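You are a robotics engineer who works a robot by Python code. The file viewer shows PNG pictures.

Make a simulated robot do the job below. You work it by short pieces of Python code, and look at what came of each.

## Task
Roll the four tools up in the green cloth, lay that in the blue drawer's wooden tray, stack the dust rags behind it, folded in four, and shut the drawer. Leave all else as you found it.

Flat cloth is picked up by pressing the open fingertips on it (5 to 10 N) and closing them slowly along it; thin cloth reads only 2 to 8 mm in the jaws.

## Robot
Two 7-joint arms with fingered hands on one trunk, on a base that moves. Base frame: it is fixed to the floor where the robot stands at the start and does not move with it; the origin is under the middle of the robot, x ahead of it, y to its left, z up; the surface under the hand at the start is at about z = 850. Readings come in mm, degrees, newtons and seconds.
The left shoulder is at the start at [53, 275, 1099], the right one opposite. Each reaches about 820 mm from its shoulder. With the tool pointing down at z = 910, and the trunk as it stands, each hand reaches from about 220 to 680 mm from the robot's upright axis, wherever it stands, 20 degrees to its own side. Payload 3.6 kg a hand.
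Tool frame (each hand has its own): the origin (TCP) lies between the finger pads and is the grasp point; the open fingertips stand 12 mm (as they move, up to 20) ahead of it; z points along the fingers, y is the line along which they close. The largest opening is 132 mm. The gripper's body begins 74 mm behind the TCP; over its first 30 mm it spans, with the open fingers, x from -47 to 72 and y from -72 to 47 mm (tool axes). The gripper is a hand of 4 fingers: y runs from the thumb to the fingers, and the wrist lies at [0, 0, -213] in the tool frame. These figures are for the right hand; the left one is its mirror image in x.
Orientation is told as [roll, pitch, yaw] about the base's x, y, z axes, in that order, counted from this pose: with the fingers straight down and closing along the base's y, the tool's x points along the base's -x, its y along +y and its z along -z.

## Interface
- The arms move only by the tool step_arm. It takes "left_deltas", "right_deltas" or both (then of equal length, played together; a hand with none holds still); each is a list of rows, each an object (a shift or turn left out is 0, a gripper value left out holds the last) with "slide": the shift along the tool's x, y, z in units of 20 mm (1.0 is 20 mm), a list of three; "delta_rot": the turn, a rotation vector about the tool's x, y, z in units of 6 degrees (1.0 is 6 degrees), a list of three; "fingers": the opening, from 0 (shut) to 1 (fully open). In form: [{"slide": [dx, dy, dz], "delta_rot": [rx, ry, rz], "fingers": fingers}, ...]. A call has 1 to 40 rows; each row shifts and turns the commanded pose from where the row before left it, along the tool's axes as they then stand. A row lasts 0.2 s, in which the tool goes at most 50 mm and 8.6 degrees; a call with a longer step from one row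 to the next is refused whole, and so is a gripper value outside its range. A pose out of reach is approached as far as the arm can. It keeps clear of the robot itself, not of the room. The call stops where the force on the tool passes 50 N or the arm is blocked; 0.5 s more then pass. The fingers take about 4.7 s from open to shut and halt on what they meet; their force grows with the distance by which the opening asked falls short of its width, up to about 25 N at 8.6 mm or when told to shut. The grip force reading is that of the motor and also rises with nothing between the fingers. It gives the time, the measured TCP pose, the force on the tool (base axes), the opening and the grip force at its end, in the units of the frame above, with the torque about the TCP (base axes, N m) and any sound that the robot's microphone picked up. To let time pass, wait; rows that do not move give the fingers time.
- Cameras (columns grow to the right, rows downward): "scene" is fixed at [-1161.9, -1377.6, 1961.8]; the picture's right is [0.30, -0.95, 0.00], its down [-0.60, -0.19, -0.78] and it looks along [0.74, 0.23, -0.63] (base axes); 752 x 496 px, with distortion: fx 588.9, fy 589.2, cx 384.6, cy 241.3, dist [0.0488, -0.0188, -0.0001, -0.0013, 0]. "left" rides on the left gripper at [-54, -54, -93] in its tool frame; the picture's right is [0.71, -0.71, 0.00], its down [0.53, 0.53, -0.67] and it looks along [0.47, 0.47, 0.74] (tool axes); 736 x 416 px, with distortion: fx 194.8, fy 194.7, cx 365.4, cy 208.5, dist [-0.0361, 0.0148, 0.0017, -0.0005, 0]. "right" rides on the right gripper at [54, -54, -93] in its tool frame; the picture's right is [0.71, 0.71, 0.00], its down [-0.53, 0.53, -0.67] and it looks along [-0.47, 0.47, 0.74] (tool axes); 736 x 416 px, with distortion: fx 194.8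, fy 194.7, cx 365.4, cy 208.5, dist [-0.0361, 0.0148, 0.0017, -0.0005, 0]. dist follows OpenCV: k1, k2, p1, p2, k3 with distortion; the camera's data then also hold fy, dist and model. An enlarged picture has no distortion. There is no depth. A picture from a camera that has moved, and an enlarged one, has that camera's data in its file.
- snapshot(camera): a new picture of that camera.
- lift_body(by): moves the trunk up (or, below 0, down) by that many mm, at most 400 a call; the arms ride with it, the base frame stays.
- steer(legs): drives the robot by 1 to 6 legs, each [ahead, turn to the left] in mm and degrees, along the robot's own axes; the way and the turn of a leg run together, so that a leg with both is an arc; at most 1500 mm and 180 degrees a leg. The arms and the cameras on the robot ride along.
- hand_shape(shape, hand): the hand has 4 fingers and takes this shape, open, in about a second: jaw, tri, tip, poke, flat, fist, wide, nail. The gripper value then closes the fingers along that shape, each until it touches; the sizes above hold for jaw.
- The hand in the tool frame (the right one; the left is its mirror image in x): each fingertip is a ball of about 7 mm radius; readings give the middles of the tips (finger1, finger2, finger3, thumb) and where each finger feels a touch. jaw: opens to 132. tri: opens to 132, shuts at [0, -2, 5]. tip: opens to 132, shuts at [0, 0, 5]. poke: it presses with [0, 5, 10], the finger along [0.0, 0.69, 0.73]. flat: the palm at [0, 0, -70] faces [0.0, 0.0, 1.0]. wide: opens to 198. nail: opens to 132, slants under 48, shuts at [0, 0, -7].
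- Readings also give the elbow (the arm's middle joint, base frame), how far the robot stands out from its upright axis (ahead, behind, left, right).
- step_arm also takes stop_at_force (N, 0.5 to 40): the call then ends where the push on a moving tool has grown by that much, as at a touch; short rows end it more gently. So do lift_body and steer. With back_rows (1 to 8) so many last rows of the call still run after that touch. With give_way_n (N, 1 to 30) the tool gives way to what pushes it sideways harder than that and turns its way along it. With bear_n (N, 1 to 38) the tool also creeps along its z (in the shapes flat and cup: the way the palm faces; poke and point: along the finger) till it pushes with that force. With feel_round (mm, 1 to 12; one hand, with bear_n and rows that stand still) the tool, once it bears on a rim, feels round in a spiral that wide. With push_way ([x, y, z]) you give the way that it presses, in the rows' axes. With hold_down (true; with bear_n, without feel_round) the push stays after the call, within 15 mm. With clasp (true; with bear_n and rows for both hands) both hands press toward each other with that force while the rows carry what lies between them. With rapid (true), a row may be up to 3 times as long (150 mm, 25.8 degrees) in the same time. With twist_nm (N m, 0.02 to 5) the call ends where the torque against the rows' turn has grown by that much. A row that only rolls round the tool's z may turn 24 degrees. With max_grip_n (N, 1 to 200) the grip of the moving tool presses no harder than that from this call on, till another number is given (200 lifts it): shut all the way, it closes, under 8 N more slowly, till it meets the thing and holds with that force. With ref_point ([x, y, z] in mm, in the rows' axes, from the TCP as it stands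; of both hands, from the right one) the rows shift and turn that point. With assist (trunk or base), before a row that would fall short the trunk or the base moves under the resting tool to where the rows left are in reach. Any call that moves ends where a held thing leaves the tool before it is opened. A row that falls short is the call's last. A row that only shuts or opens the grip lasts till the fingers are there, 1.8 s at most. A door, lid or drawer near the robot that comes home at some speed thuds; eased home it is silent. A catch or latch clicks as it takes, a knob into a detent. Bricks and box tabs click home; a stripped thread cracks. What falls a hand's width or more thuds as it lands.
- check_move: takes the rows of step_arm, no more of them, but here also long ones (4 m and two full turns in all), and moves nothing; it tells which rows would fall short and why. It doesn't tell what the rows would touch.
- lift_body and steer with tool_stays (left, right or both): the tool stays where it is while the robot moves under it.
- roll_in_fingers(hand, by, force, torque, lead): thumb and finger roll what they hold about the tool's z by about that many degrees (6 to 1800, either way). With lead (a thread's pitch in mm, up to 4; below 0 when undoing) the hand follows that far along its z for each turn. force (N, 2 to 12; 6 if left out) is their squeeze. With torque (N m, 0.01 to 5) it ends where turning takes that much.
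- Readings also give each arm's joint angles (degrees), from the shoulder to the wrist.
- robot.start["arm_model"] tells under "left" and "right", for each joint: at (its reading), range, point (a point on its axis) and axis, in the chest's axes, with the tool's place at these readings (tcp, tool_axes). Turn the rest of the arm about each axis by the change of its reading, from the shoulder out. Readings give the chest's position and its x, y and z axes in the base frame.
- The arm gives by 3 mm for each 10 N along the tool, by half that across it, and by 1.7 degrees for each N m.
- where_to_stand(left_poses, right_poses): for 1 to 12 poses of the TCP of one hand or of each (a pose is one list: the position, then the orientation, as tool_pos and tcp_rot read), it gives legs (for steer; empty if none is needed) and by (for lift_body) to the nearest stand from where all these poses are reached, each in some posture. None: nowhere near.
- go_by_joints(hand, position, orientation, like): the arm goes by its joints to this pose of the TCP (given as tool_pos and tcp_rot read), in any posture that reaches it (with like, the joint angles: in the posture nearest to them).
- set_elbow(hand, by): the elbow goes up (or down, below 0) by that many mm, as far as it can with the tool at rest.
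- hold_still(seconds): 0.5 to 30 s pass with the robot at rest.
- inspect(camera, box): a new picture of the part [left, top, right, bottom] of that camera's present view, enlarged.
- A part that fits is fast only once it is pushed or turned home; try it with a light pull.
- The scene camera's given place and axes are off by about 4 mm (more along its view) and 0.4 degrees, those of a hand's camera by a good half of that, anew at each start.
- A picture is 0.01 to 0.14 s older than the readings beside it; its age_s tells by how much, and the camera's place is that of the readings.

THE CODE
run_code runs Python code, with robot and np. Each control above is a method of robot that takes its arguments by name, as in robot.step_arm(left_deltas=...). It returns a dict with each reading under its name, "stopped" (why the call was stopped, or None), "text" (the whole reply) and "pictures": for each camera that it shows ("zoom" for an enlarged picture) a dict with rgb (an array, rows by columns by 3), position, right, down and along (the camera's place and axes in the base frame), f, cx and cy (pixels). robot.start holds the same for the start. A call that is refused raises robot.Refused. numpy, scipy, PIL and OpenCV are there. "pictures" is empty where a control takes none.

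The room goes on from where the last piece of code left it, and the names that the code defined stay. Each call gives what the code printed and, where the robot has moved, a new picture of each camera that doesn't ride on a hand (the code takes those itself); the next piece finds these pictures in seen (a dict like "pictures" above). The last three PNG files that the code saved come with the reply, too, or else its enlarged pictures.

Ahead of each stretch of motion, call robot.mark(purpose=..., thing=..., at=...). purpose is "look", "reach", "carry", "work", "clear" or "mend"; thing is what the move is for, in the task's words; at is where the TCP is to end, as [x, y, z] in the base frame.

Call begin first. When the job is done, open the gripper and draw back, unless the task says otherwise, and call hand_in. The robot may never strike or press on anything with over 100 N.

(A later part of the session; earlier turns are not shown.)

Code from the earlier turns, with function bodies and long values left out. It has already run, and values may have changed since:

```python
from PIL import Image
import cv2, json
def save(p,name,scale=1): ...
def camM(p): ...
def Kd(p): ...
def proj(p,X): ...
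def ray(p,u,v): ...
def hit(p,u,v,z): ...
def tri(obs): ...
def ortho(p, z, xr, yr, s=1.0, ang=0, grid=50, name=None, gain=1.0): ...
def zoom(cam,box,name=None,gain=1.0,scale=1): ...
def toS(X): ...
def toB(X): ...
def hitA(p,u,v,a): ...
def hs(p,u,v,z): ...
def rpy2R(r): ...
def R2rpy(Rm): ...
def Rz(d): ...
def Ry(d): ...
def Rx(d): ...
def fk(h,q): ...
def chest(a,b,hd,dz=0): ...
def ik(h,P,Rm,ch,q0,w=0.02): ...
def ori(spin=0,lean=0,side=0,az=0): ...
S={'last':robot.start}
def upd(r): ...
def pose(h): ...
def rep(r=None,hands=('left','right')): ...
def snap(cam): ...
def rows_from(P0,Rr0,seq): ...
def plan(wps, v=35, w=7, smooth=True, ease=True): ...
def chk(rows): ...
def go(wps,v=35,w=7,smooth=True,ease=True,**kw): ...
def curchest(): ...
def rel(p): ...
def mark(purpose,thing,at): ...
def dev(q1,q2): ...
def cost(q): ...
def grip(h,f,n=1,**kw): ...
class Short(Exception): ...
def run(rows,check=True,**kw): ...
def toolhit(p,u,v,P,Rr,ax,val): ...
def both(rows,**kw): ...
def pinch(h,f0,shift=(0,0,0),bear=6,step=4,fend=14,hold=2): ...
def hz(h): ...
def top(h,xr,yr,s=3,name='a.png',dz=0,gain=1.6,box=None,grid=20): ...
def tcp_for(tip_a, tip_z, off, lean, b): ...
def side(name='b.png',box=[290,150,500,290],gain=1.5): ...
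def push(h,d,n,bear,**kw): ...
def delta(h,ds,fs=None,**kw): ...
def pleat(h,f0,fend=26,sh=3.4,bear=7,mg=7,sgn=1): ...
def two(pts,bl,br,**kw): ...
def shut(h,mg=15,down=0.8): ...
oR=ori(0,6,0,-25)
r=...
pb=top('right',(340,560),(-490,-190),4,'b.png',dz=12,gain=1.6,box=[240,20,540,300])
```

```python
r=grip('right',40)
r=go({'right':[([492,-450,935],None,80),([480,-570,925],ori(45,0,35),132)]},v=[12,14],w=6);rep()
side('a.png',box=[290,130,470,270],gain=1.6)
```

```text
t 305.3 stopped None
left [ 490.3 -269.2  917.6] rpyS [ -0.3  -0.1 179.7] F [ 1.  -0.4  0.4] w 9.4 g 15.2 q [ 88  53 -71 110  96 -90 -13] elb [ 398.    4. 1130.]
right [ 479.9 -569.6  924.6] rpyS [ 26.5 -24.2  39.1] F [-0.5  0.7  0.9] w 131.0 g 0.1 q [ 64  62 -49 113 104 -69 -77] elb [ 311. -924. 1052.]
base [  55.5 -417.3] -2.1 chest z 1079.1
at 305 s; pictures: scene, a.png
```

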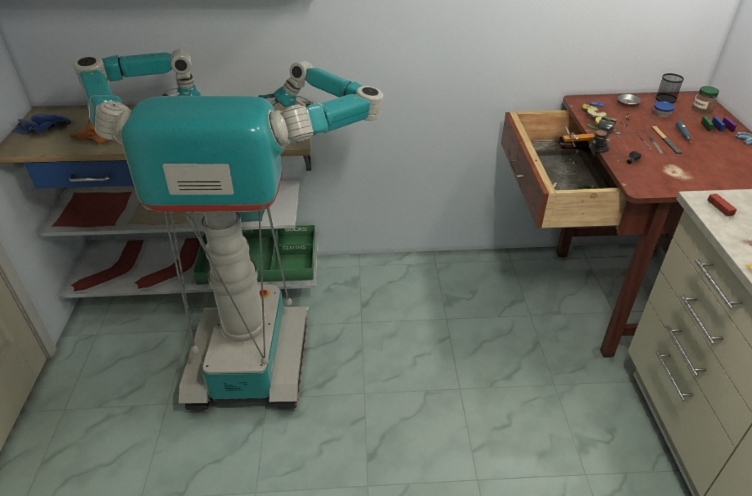

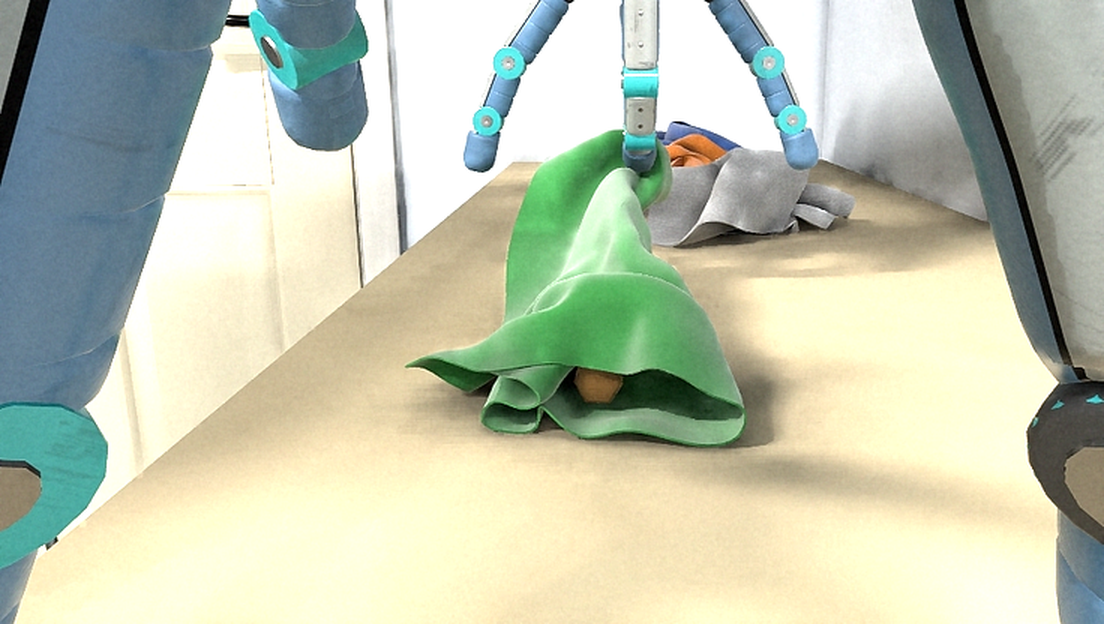

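```python
r=go({'left':[([505,-280,955],None,None),([515,-305,1000],None,None)]},v=10);rep(hands=['left'])
side('a.png',box=[270,130,470,320],gain=1.6)
zoom('left',[240,80,500,290],'b.png',2.0,1.2);
```

```text
t 308.0 stopped None
left [ 514.8 -304.3 1000.6] rpyS [ -0.3  -0.1 179.8] F [ 1.3 -0.3 -0.6] w 9.4 g 14.9 q [ 98  47 -67  97 103 -98 -16] elb [ 409.  -40. 1169.]
base [  55.5 -417.3] -2.1 chest z 1079.1
at 308 s; pictures: scene, a.png, b.png
```

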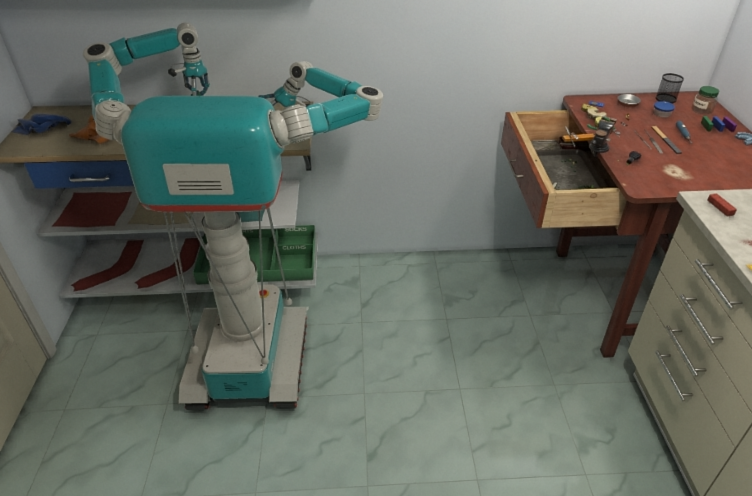

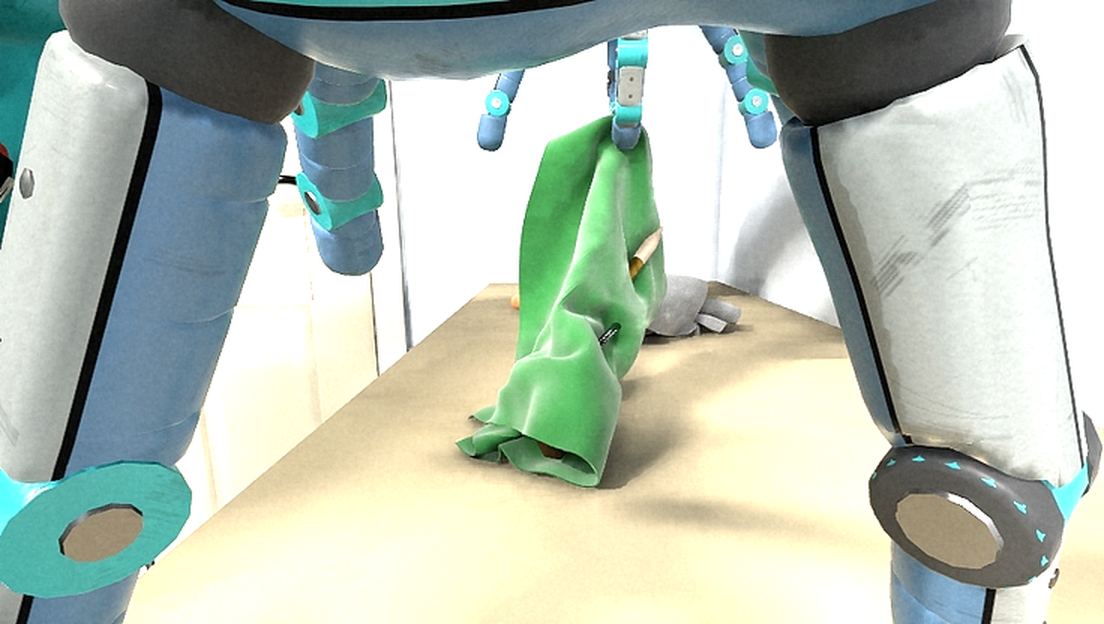

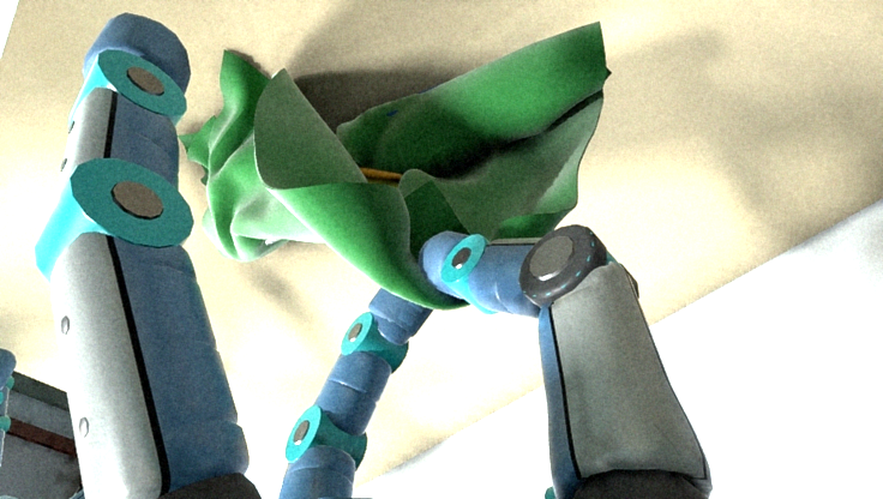

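```python
r=go({'left':[([520,-330,1045],None,None)]},v=8);rep(hands=['left'])
side('a.png',box=[270,130,470,320],gain=1.5)
zoom('left',[240,80,500,290],'b.png',2.0,1.2);zoom('scene',[130,30,290,130],'c.png',1.3,1.3);
```

```text
t 310.5 stopped None
left [ 520.2 -329.9 1044.7] rpyS [ -0.3  -0.  179.8] F [ 1.1 -0.3 -0.6] w 9.4 g 15.2 q [ 104   43  -66   89  106 -102  -17] elb [ 411.  -71. 1194.]
base [  55.5 -417.3] -2.1 chest z 1079.2
at 311 s; pictures: scene, a.png, b.png, c.png
```

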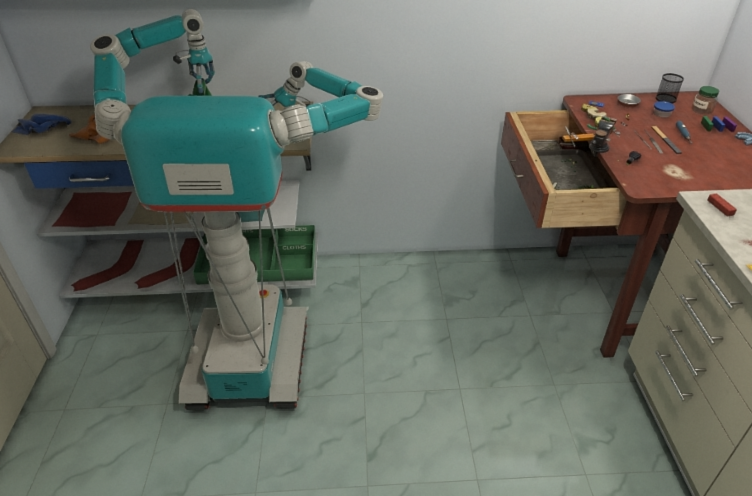

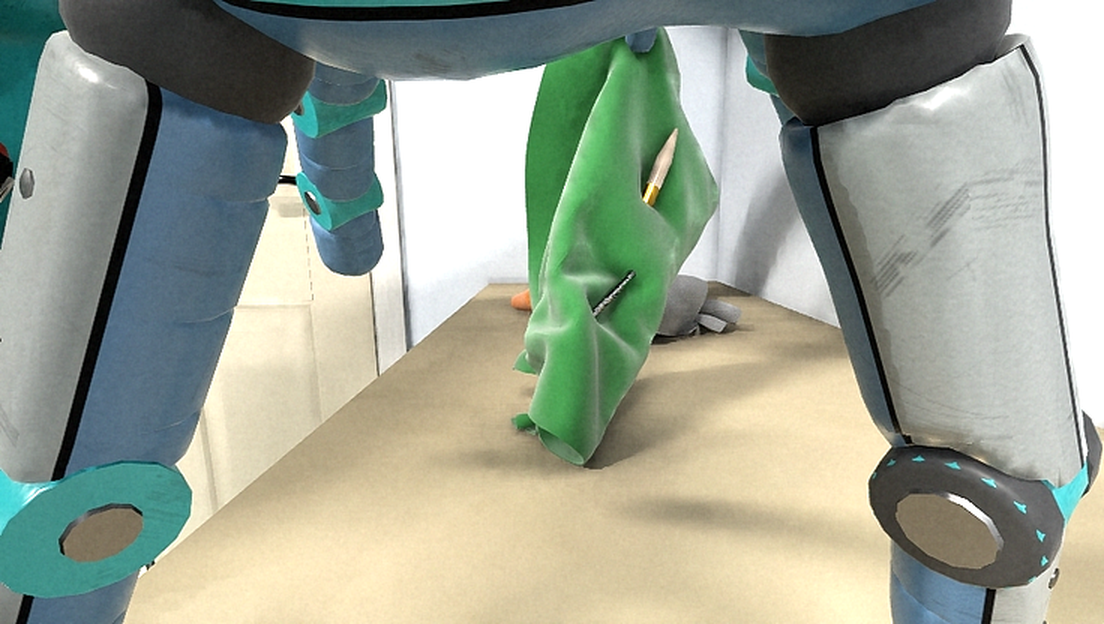

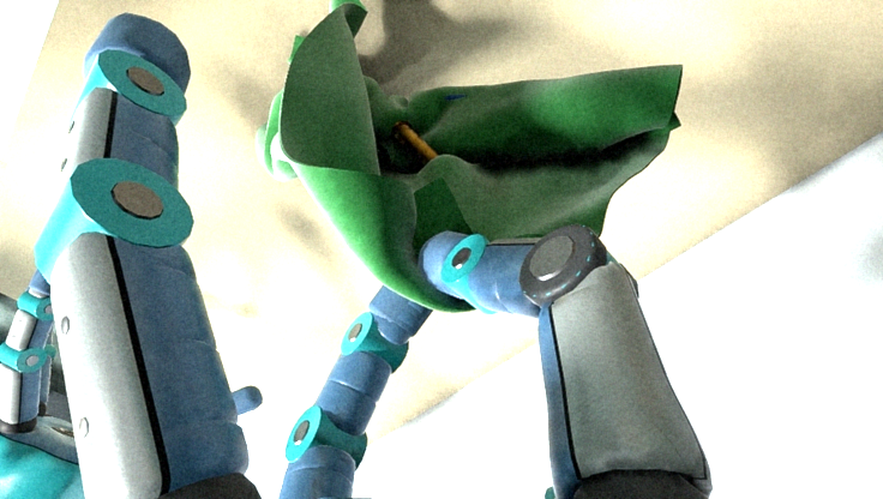

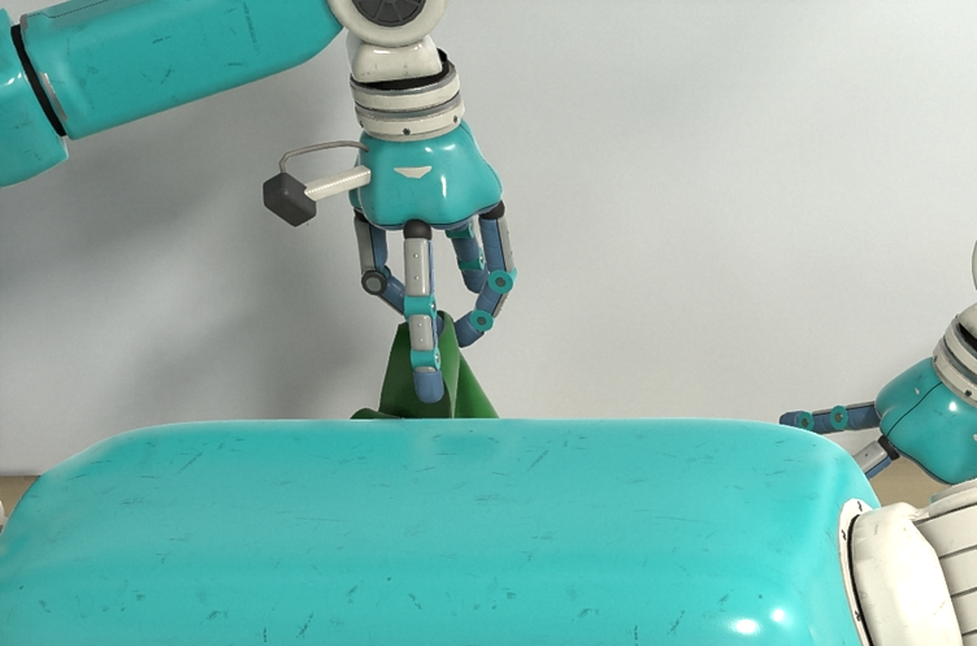

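```python
r=go({'left':[([520,-335,1062],ori(180,0,-35),None)]},v=8,w=5);rep(hands=['left'])
side('a.png',box=[270,130,470,320],gain=1.5)
def shake(h,d,n):
    P,Rr=pose(h);s=Rr.T@toB(np.array(d,float))/20
    rows=[]
    for i in range(n): rows+=[{'slide':s.tolist()},{'slide':(-s).tolist()}]
    return upd(robot.step_arm(**{h+'_deltas':rows},rapid=True))
r=shake('left',[0,12,45],4);rep(hands=['left'])
side('b.png',box=[270,130,470,320],gain=1.5)
```

```text
t 313.3 stopped None
left [ 520.1 -334.8 1062.1] rpyS [ 35.2   0.  179.9] F [ 1.1 -0.4 -0.4] w 9.4 g 15.1 q [ 86  57 -51 101 113 -77 -23] elb [ 385.   23. 1136.]
base [  55.5 -417.3] -2.1 chest z 1078.8
t 315.5 stopped None
left [ 519.9 -335.3 1061.8] rpyS [ 35.2   0.  179.9] F [ 0.6 -0.6  0. ] w 9.4 g 15.3 q [ 86  57 -51 101 113 -77 -23] elb [ 386.   23. 1137.]
base [  55.5 -417.3] -2.1 chest z 1080.0
at 316 s; pictures: scene, a.png, b.png
```

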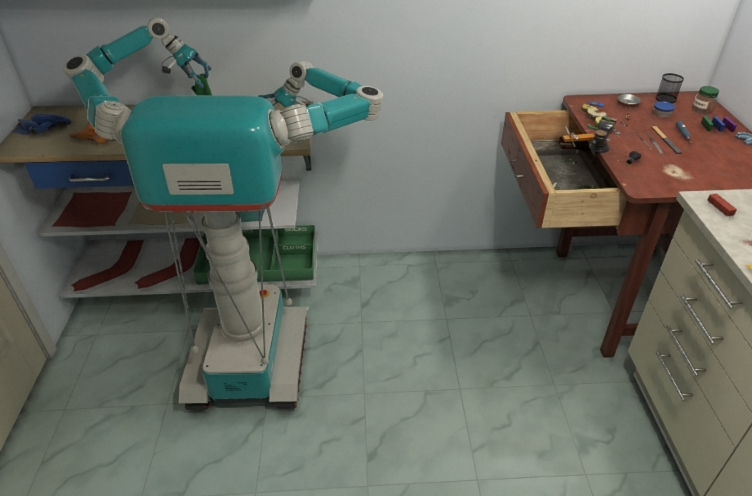

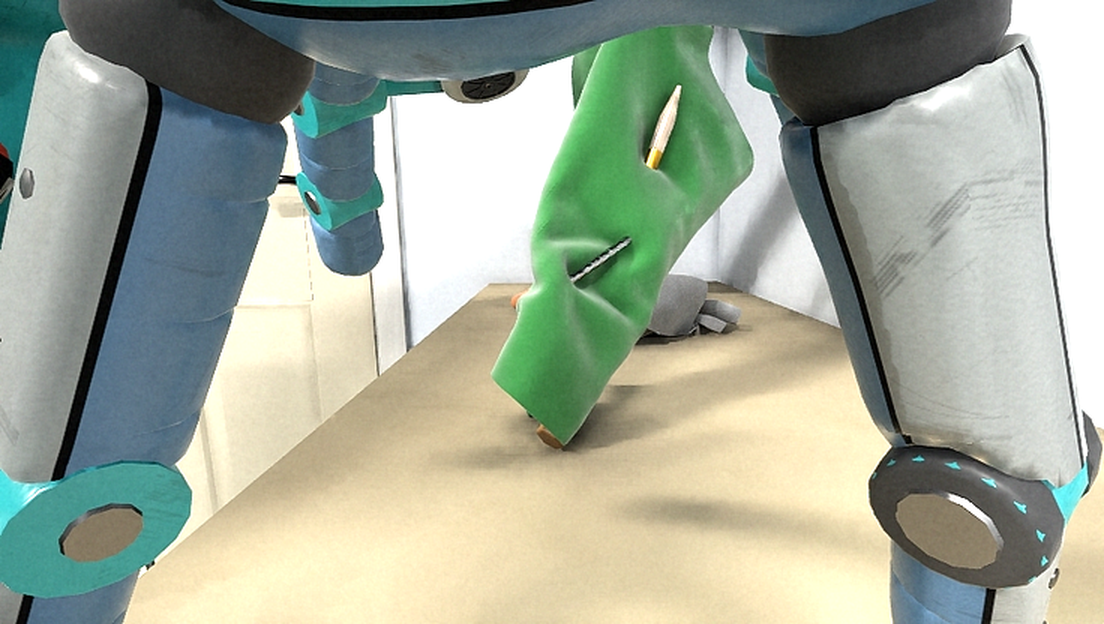

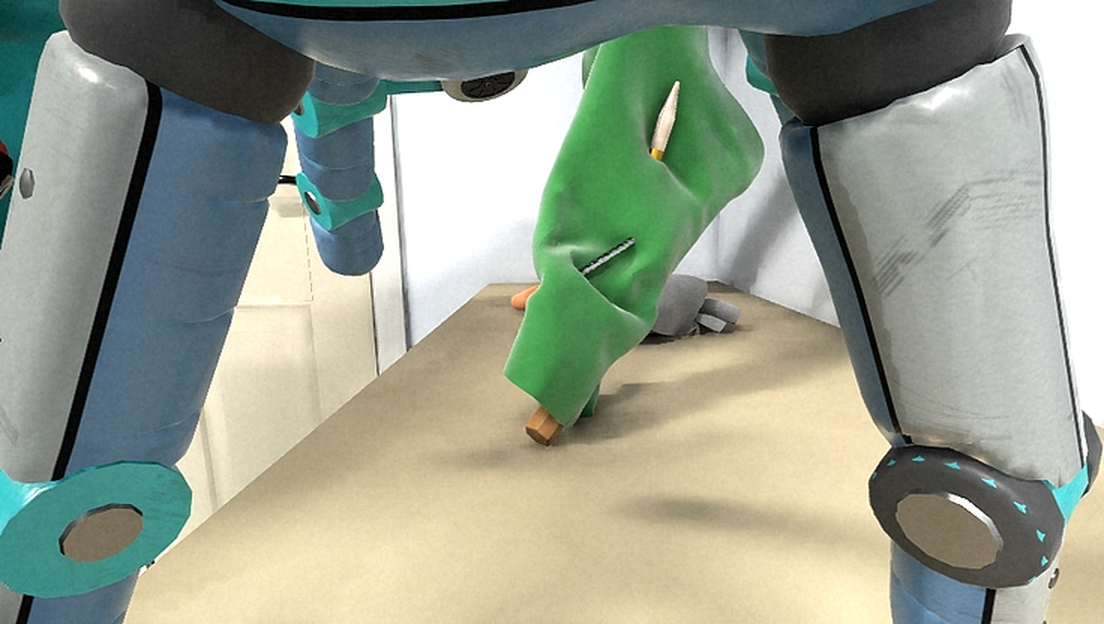

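```python
r=go({'left':[([522,-325,1086],ori(180,0,-50),None)]},v=8,w=5)
r=shake('left',[0,15,55],6);rep(hands=['left'])
side('a.png',box=[270,130,470,320],gain=1.5)
zoom('left',[240,80,500,290],'b.png',2.0,1.2);
```

```text
t 324.6 stopped None
left [ 521.9 -325.5 1086.3] rpyS [ 49.8   0.  180. ] F [ 1.7 -0.9 -0.5] w 9.4 g 14.9 q [ 78  61 -43 102 120 -69 -29] elb [ 367.   54. 1110.]
base [  55.5 -417.3] -2.1 chest z 1078.4
at 326 s; pictures: scene, a.png, b.png
```

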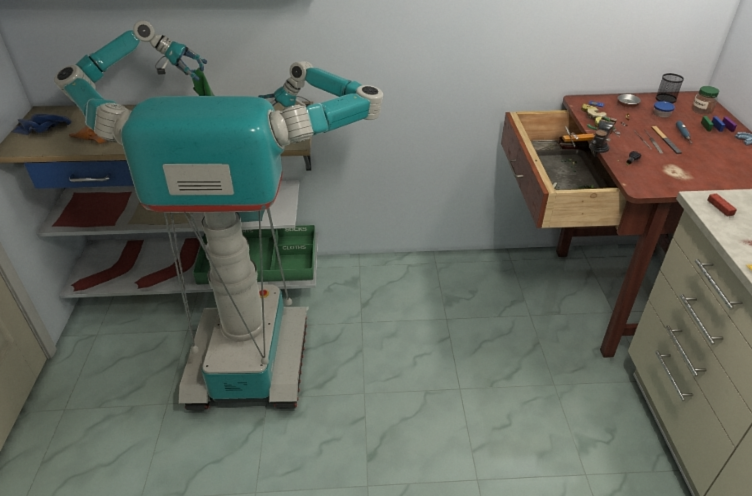

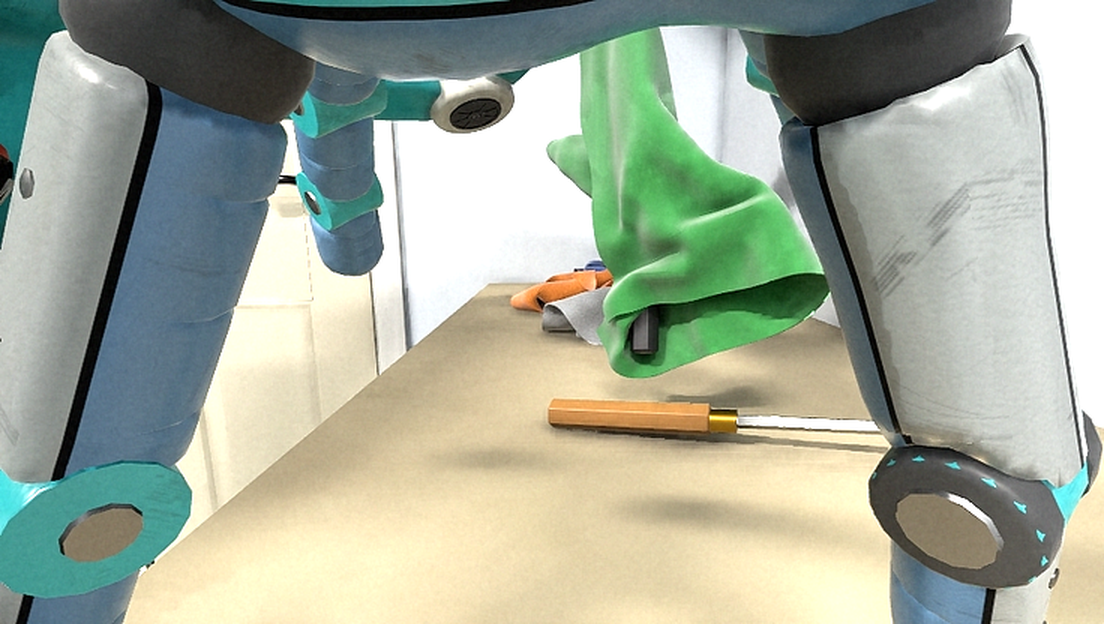

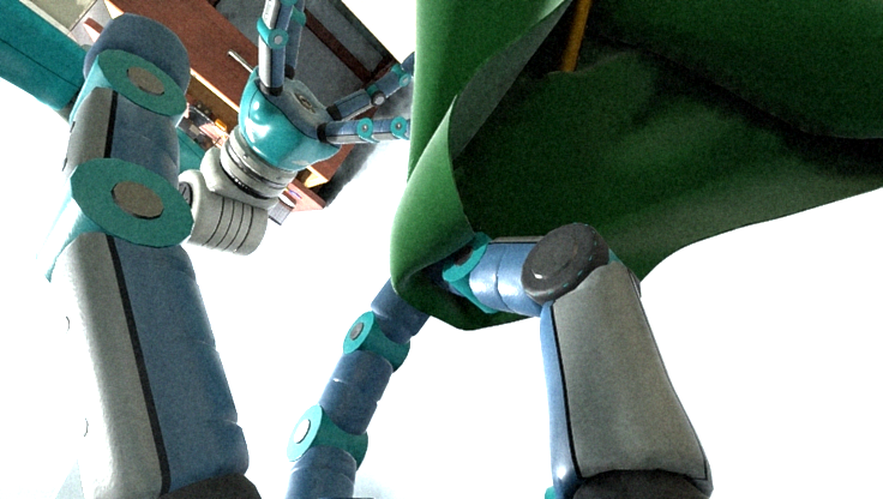

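```python
print(S['last']['text'][-300:])
pa=snap('left');Image.fromarray(np.clip(pa['rgb']*1.7,0,255).astype(np.uint8)).resize((1472,832),Image.LANCZOS).save('a.png')
side('b.png',box=[290,200,400,300],gain=1.8)
```

```text
about the tool's z of: [150.0, -230.0]
trunk travel left (down, up): [-356.0, 320.0]
robot x, y, heading: [198.1, -371.5, 18.4]
stands out: [540.0, 260.0, 550.0, 570.0]
chest position: [212.5, -364.6, 1078.4]
chest axes: [[0.9467, 0.3165, -0.0604], [-0.317, 0.9484, 0.0003], [0.0574, 0.0189, 0.9982]]
at 331 s; pictures: a.png, b.png
```

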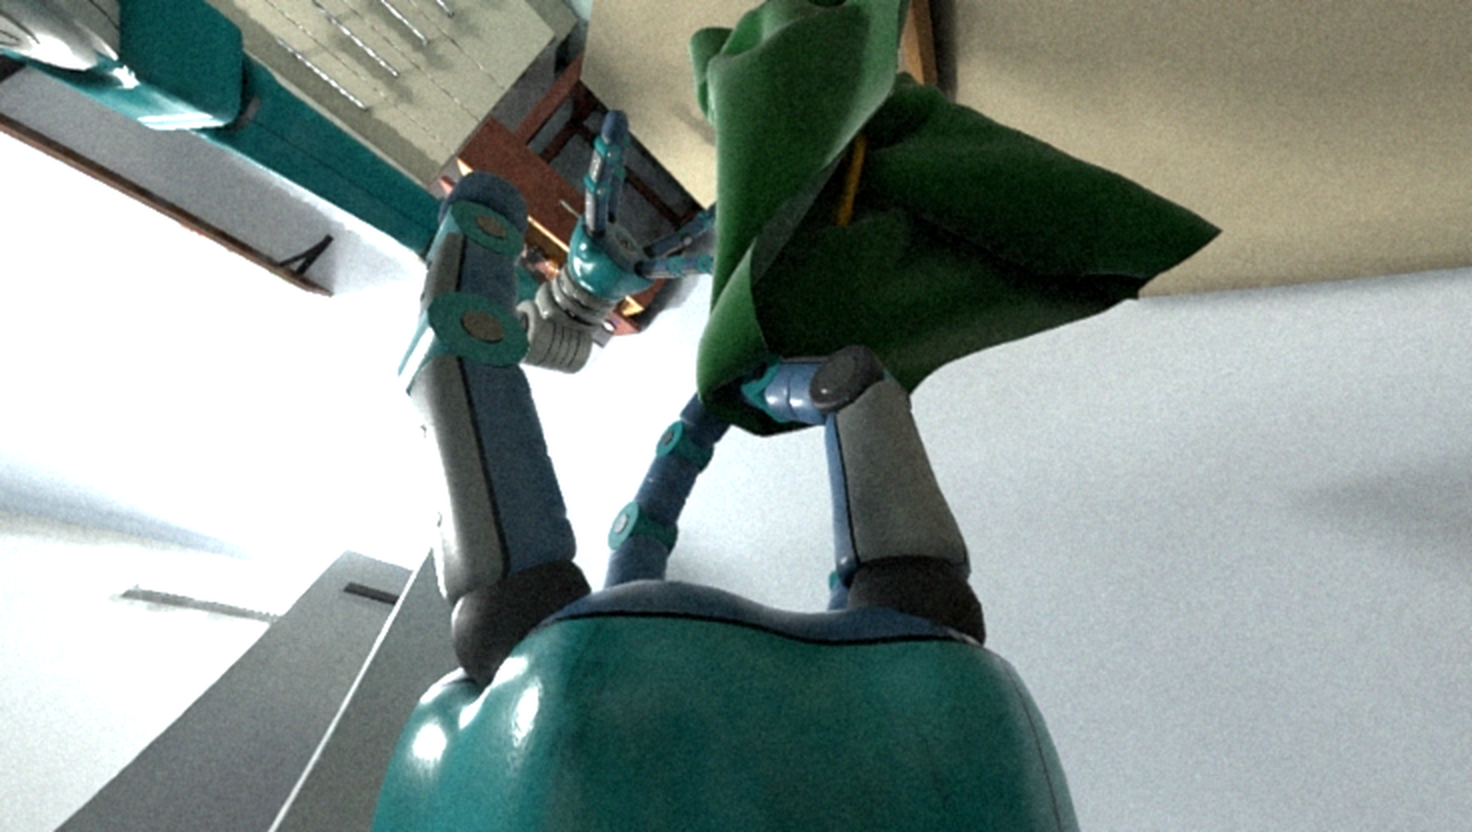

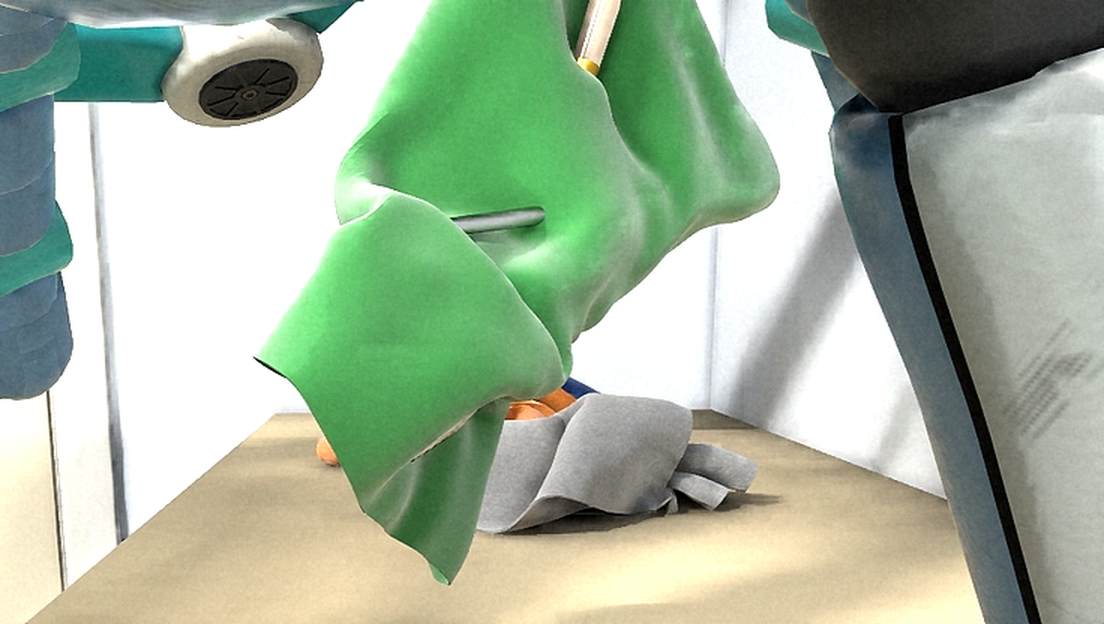

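```python
r=go({'left':[([535,-270,1070],None,None)]},v=10,w=5)
r=shake('left',[0,10,55],6);rep(hands=['left']);print([l for l in r['text'].split('\n') if 'sound' in l or 'hear' in l or 'thud' in l])
side('a.png',box=[270,130,470,320],gain=1.5)
pa=snap('left');Image.fromarray(np.clip(pa['rgb']*1.7,0,255).astype(np.uint8)).resize((1104,624),Image.LANCZOS).save('b.png')
```

```text
t 336.3 stopped None
left [ 534.7 -269.5 1070.5] rpyS [ 49.7   0.  180. ] F [ 0.4 -0.6  0. ] w 9.4 g 14.9 q [ 72  66 -40 100 124 -72 -38] elb [ 343.   81. 1099.]
base [  55.5 -417.3] -2.1 chest z 1076.4
[]
at 338 s; pictures: scene, a.png, b.png
```

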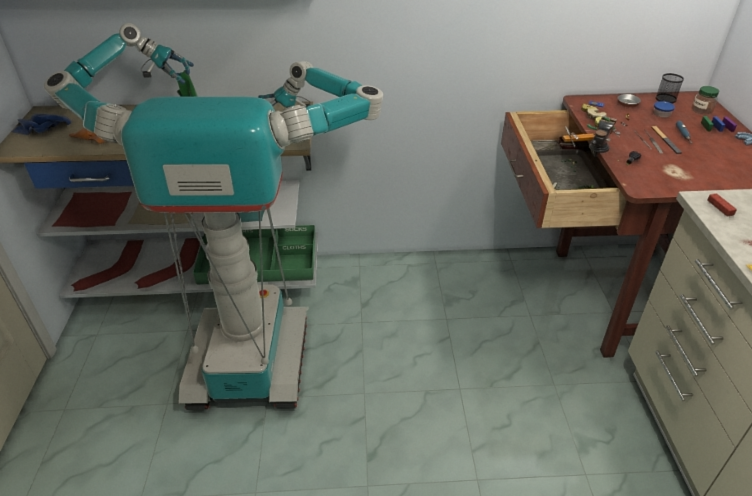

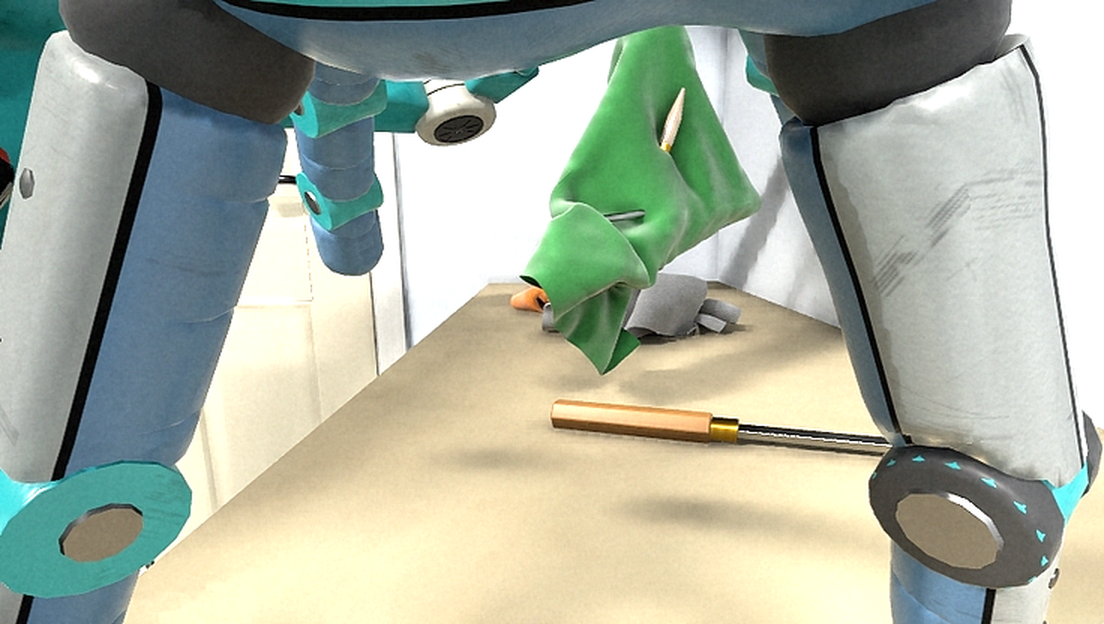

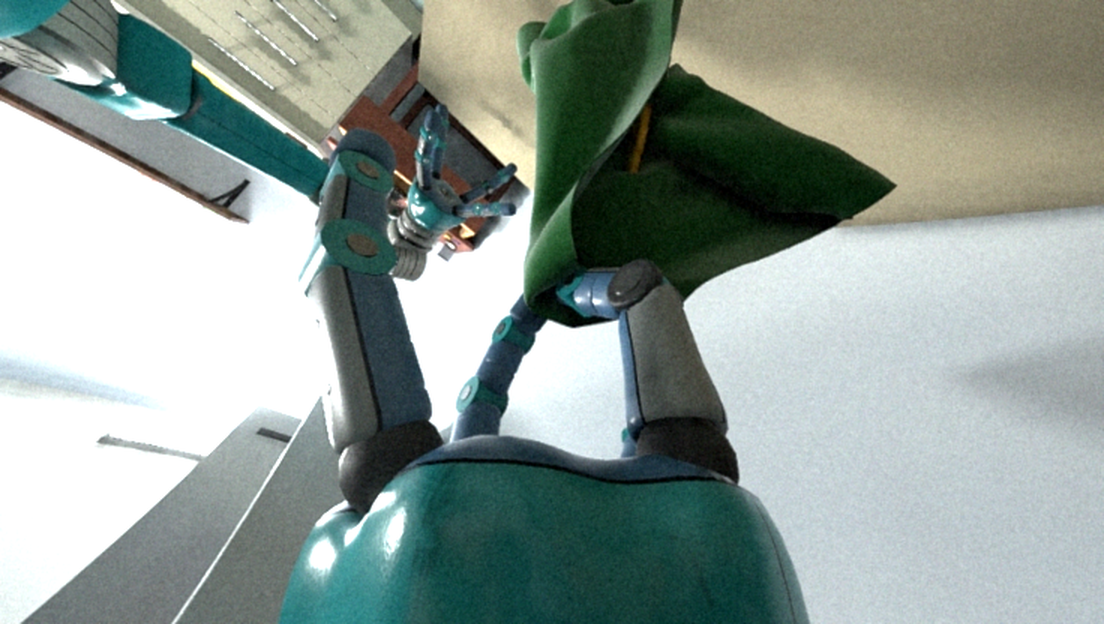

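```python
qa_=zoom('left',[330,0,640,230]);Image.fromarray(np.clip(qa_['rgb']*2.4,0,255).astype(np.uint8)).resize((1472,832),Image.LANCZOS).save('a.png')
qb_=side('b.png',box=[280,200,400,300],gain=1.6)
```

```text
at 342 s; pictures: a.png, b.png
```

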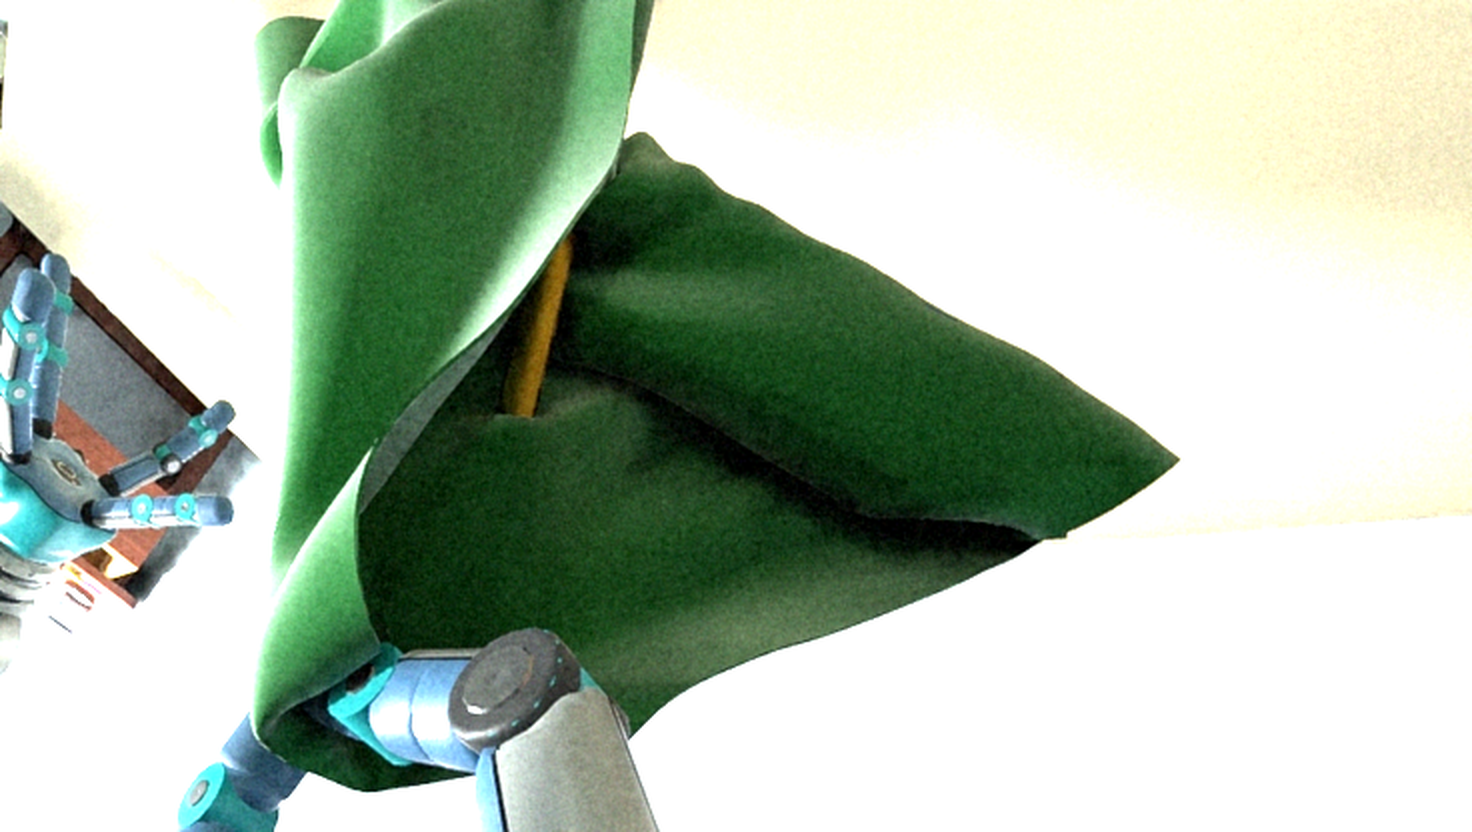

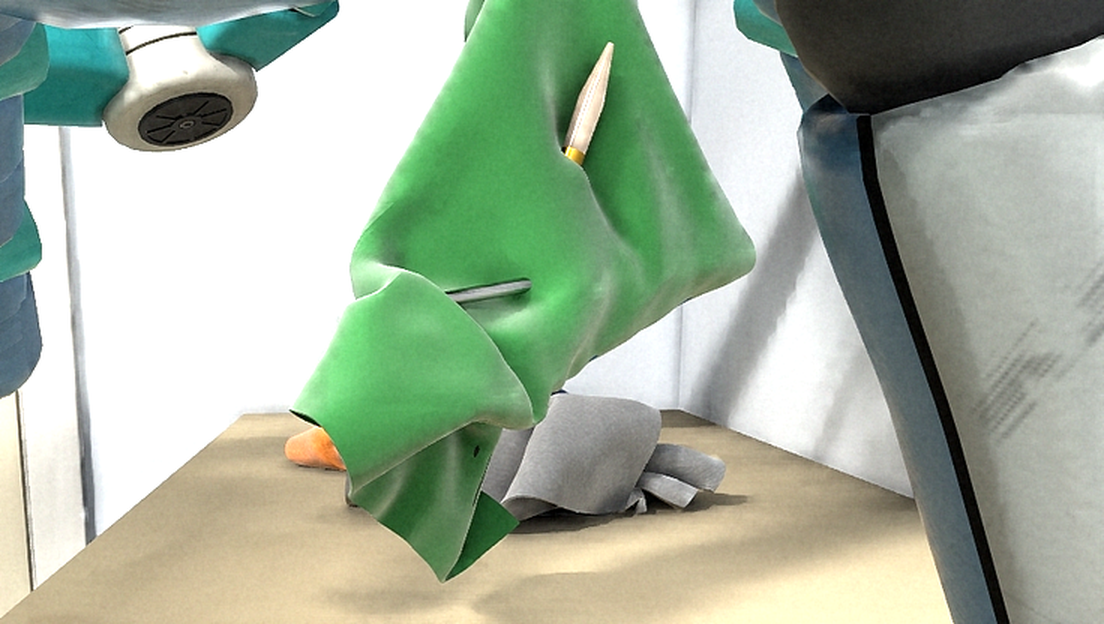

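```python
def rs(p,u,v): # pixel in the turned 1104x624 side picture
    H,W=p['rgb'].shape[:2];return (p,W-1-u/1.5,H-1-v/1.5)
def plane(o1,o2):
    c,r1=ray(*o1);_,r2=ray(*o2);n=np.cross(r1,r2);return c,n/np.linalg.norm(n)
def onplane(o,pl):
    c,r=ray(*o);return c+r*((pl[0]-c)@pl[1])/(r@pl[1])
plA=plane((qa_,558/2,245/2),(qa_,519/2,415/2))
t1=onplane(rs(qb_,611,42),plA);t2=onplane(rs(qb_,574,160),plA)
print(toS(t1),toS(t2),np.linalg.norm(t2-t1));d=(t2-t1)/np.linalg.norm(t2-t1)
print('handle end',toS(t1+169*d),'px',[(736-1-x)*1.5 for x in proj(qb_,t1+169*d)[0][:1]],(415-proj(qb_,t1+169*d)[0][1])*1.5)
X,e=tri([(qa_,530/2,412/2),rs(qb_,572,163)]);print('pierce',toS(X),e)
for b in (-255,-275,-295):
    def hitB(o,b):
        c,r=ray(*o);c=toS(c);r=toS(r);return c+r*(b-c[1])/r[1]
    print(b,hitB(rs(qb_,476,452),b),hitB(rs(qb_,447,580),b),hitB(rs(qb_,292,410),b))
```

```text
[ 552.1 -269.6 1036.3] [ 540.6 -275.   999.6] 38.86240067274184
handle end [ 501.9 -293.   876.6] px [np.float64(454.0306569624611)] 542.8646032165973
pierce [ 539.1 -270.7  997.8] [1.8861610404093934, 1.8861610404090714]
-255 [ 511.6 -255.   902.1] [ 501.6 -255.   854.9] [ 446.  -255.   917.1]
-275 [ 510.1 -275.   904.6] [ 500.6 -275.   859.7] [ 447.5 -275.   919. ]
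-295 [ 508.7 -295.   907.2] [ 499.6 -295.   864.4] [ 449.1 -295.   920.9]
at 342 s; pictures: none, as the robot has not moved
```

```python
mark('mend','black tool',[507,-292,925])
r=upd(robot.hand_shape(shape='jaw',hand='right'))
r=go({'left':[([535,-270,1095],None,None)],'right':[([506,-355,945],ori(45,0,55),76)]},v=16,w=5);rep()
r=upd(robot.hold_still(seconds=1.0))
qb_=side('a.png',box=[250,120,490,310],gain=1.6)
```

```text
t 346.5 stopped None
left [ 535.1 -269.8 1095.2] rpyS [  49.7   -0.1 -179.9] F [ 1.2 -0.5 -0.1] w 9.4 g 14.7 q [ 75  66 -40  98 125 -75 -36] elb [ 347.   76. 1111.]
right [ 504.7 -354.7  944.4] rpyS [ 44.9 -35.5  30.3] F [-1.1  0.7  0.8] w 74.9 g 0.1 q [ 70  32 -54  98  94 -53 -68] elb [ 388. -785. 1005.]
base [  55.5 -417.3] -2.1 chest z 1078.7
at 348 s; pictures: scene, a.png
```

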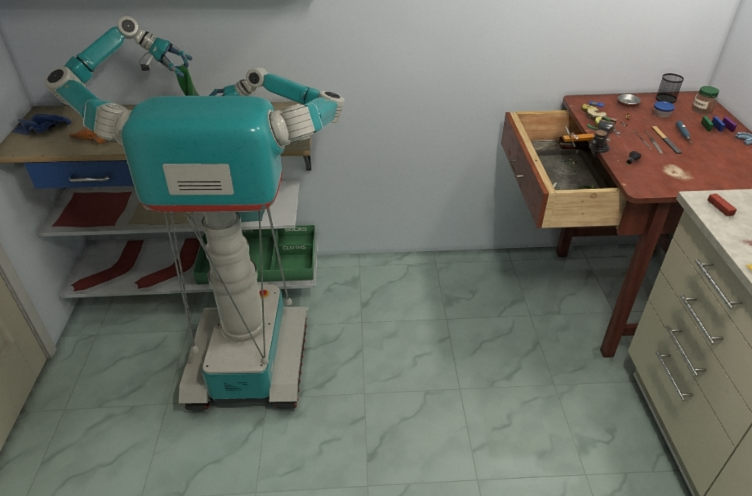

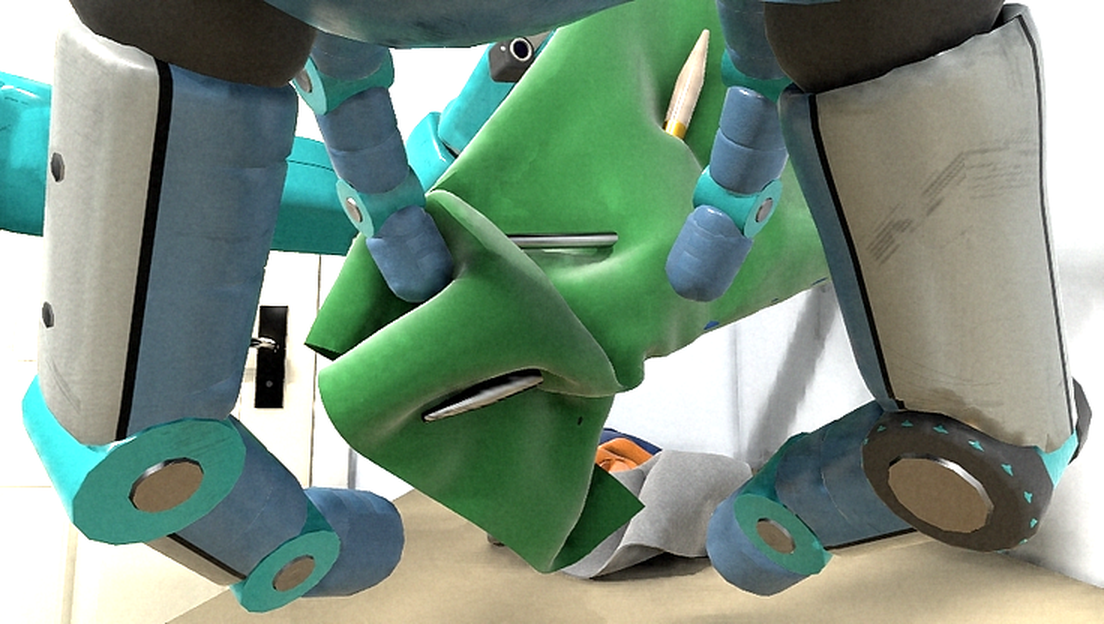

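```python
def mk(p,pts,name,rot=False,gain=1.6,scale=1.5):
    im=np.clip(p['rgb']*gain,0,255).astype(np.uint8).copy();H,W=im.shape[:2]
    im=cv2.resize(im,None,fx=scale,fy=scale,interpolation=cv2.INTER_CUBIC)
    for X in pts:
        u,v=proj(p,toB(X))[0];cv2.circle(im,(int((u+.5)*scale),int((v+.5)*scale)),5,(255,0,0),1)
    if rot: im=im[::-1,::-1]
    Image.fromarray(im).save(name)
qb_=zoom('right',[280,130,460,300]);qa_=zoom('left',[330,0,640,230])
mk(qb_,[[502,-293,902],[509,-289,930],[552,-269.6,1061],[540.6,-275,1024.6]],'a.png',True)
mk(qa_,[[502,-293,902],[509,-289,930],[552,-269.6,1061],[540.6,-275,1024.6]],'b.png',False,2.4,1.2)
```

```text
at 348 s; pictures: a.png, b.png
```

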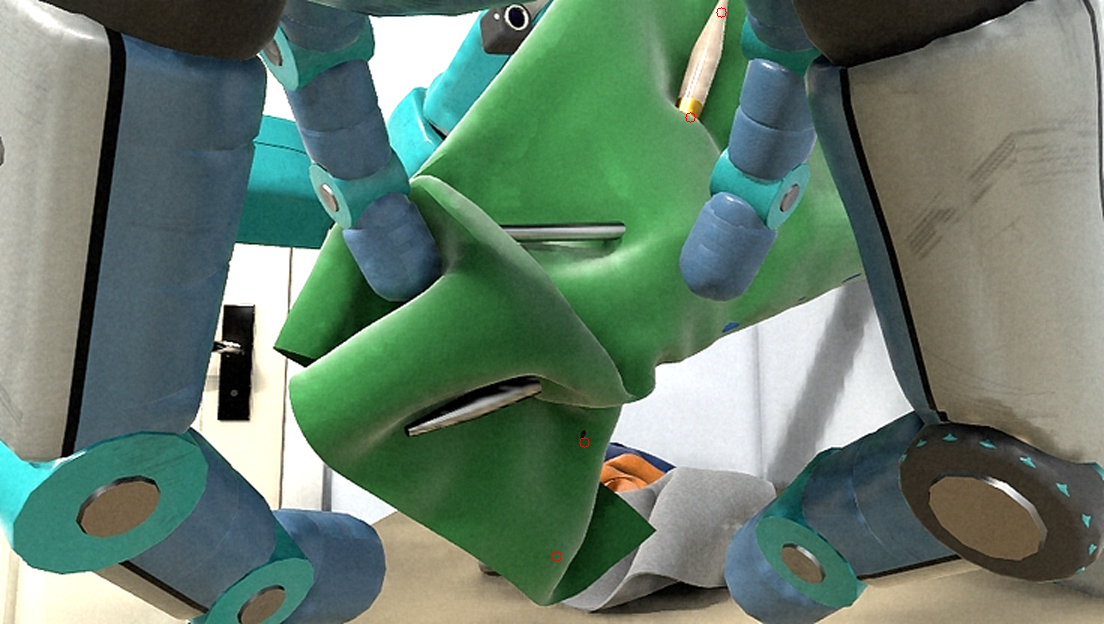

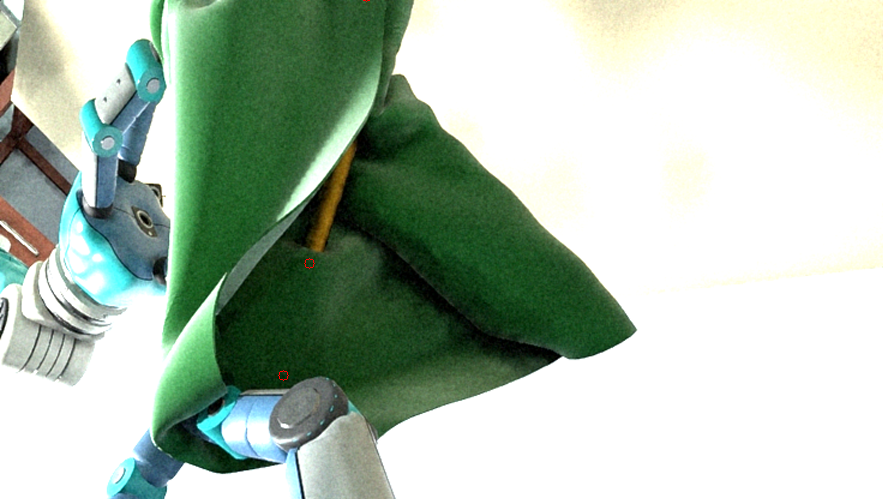

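```python
rep()
pr=snap('right');pl=snap('left');ps=snap('scene')
def sv(p,name,gain=1.5,scale=2,rot=0):
    im=np.clip(p['rgb'].astype(float)*gain,0,255).astype(np.uint8)
    im=Image.fromarray(im).resize((int(im.shape[1]*scale),int(im.shape[0]*scale)),Image.LANCZOS)
    if rot: im=im.rotate(rot,expand=True)
    im.save(name)
sv(pr,'a.png',rot=0);sv(pl,'b.png');sv(ps,'c.png',gain=1.1)
```

```text
t 347.8 stopped None
left [ 535.1 -269.7 1095.1] rpyS [ 49.7  -0.1 180. ] F [ 1.1 -0.5 -0.2] w 9.4 g 14.9 q [ 75  66 -40  98 125 -75 -36] elb [ 347.   76. 1111.]
right [ 504.8 -354.9  944.4] rpyS [ 44.9 -35.5  30.3] F [-1.2  0.8  0.7] w 74.9 g 0.0 q [ 70  32 -54  98  94 -53 -68] elb [ 387. -786. 1005.]
base [  55.5 -417.3] -2.1 chest z 1078.7
at 348 s; pictures: a.png, b.png, c.png
```

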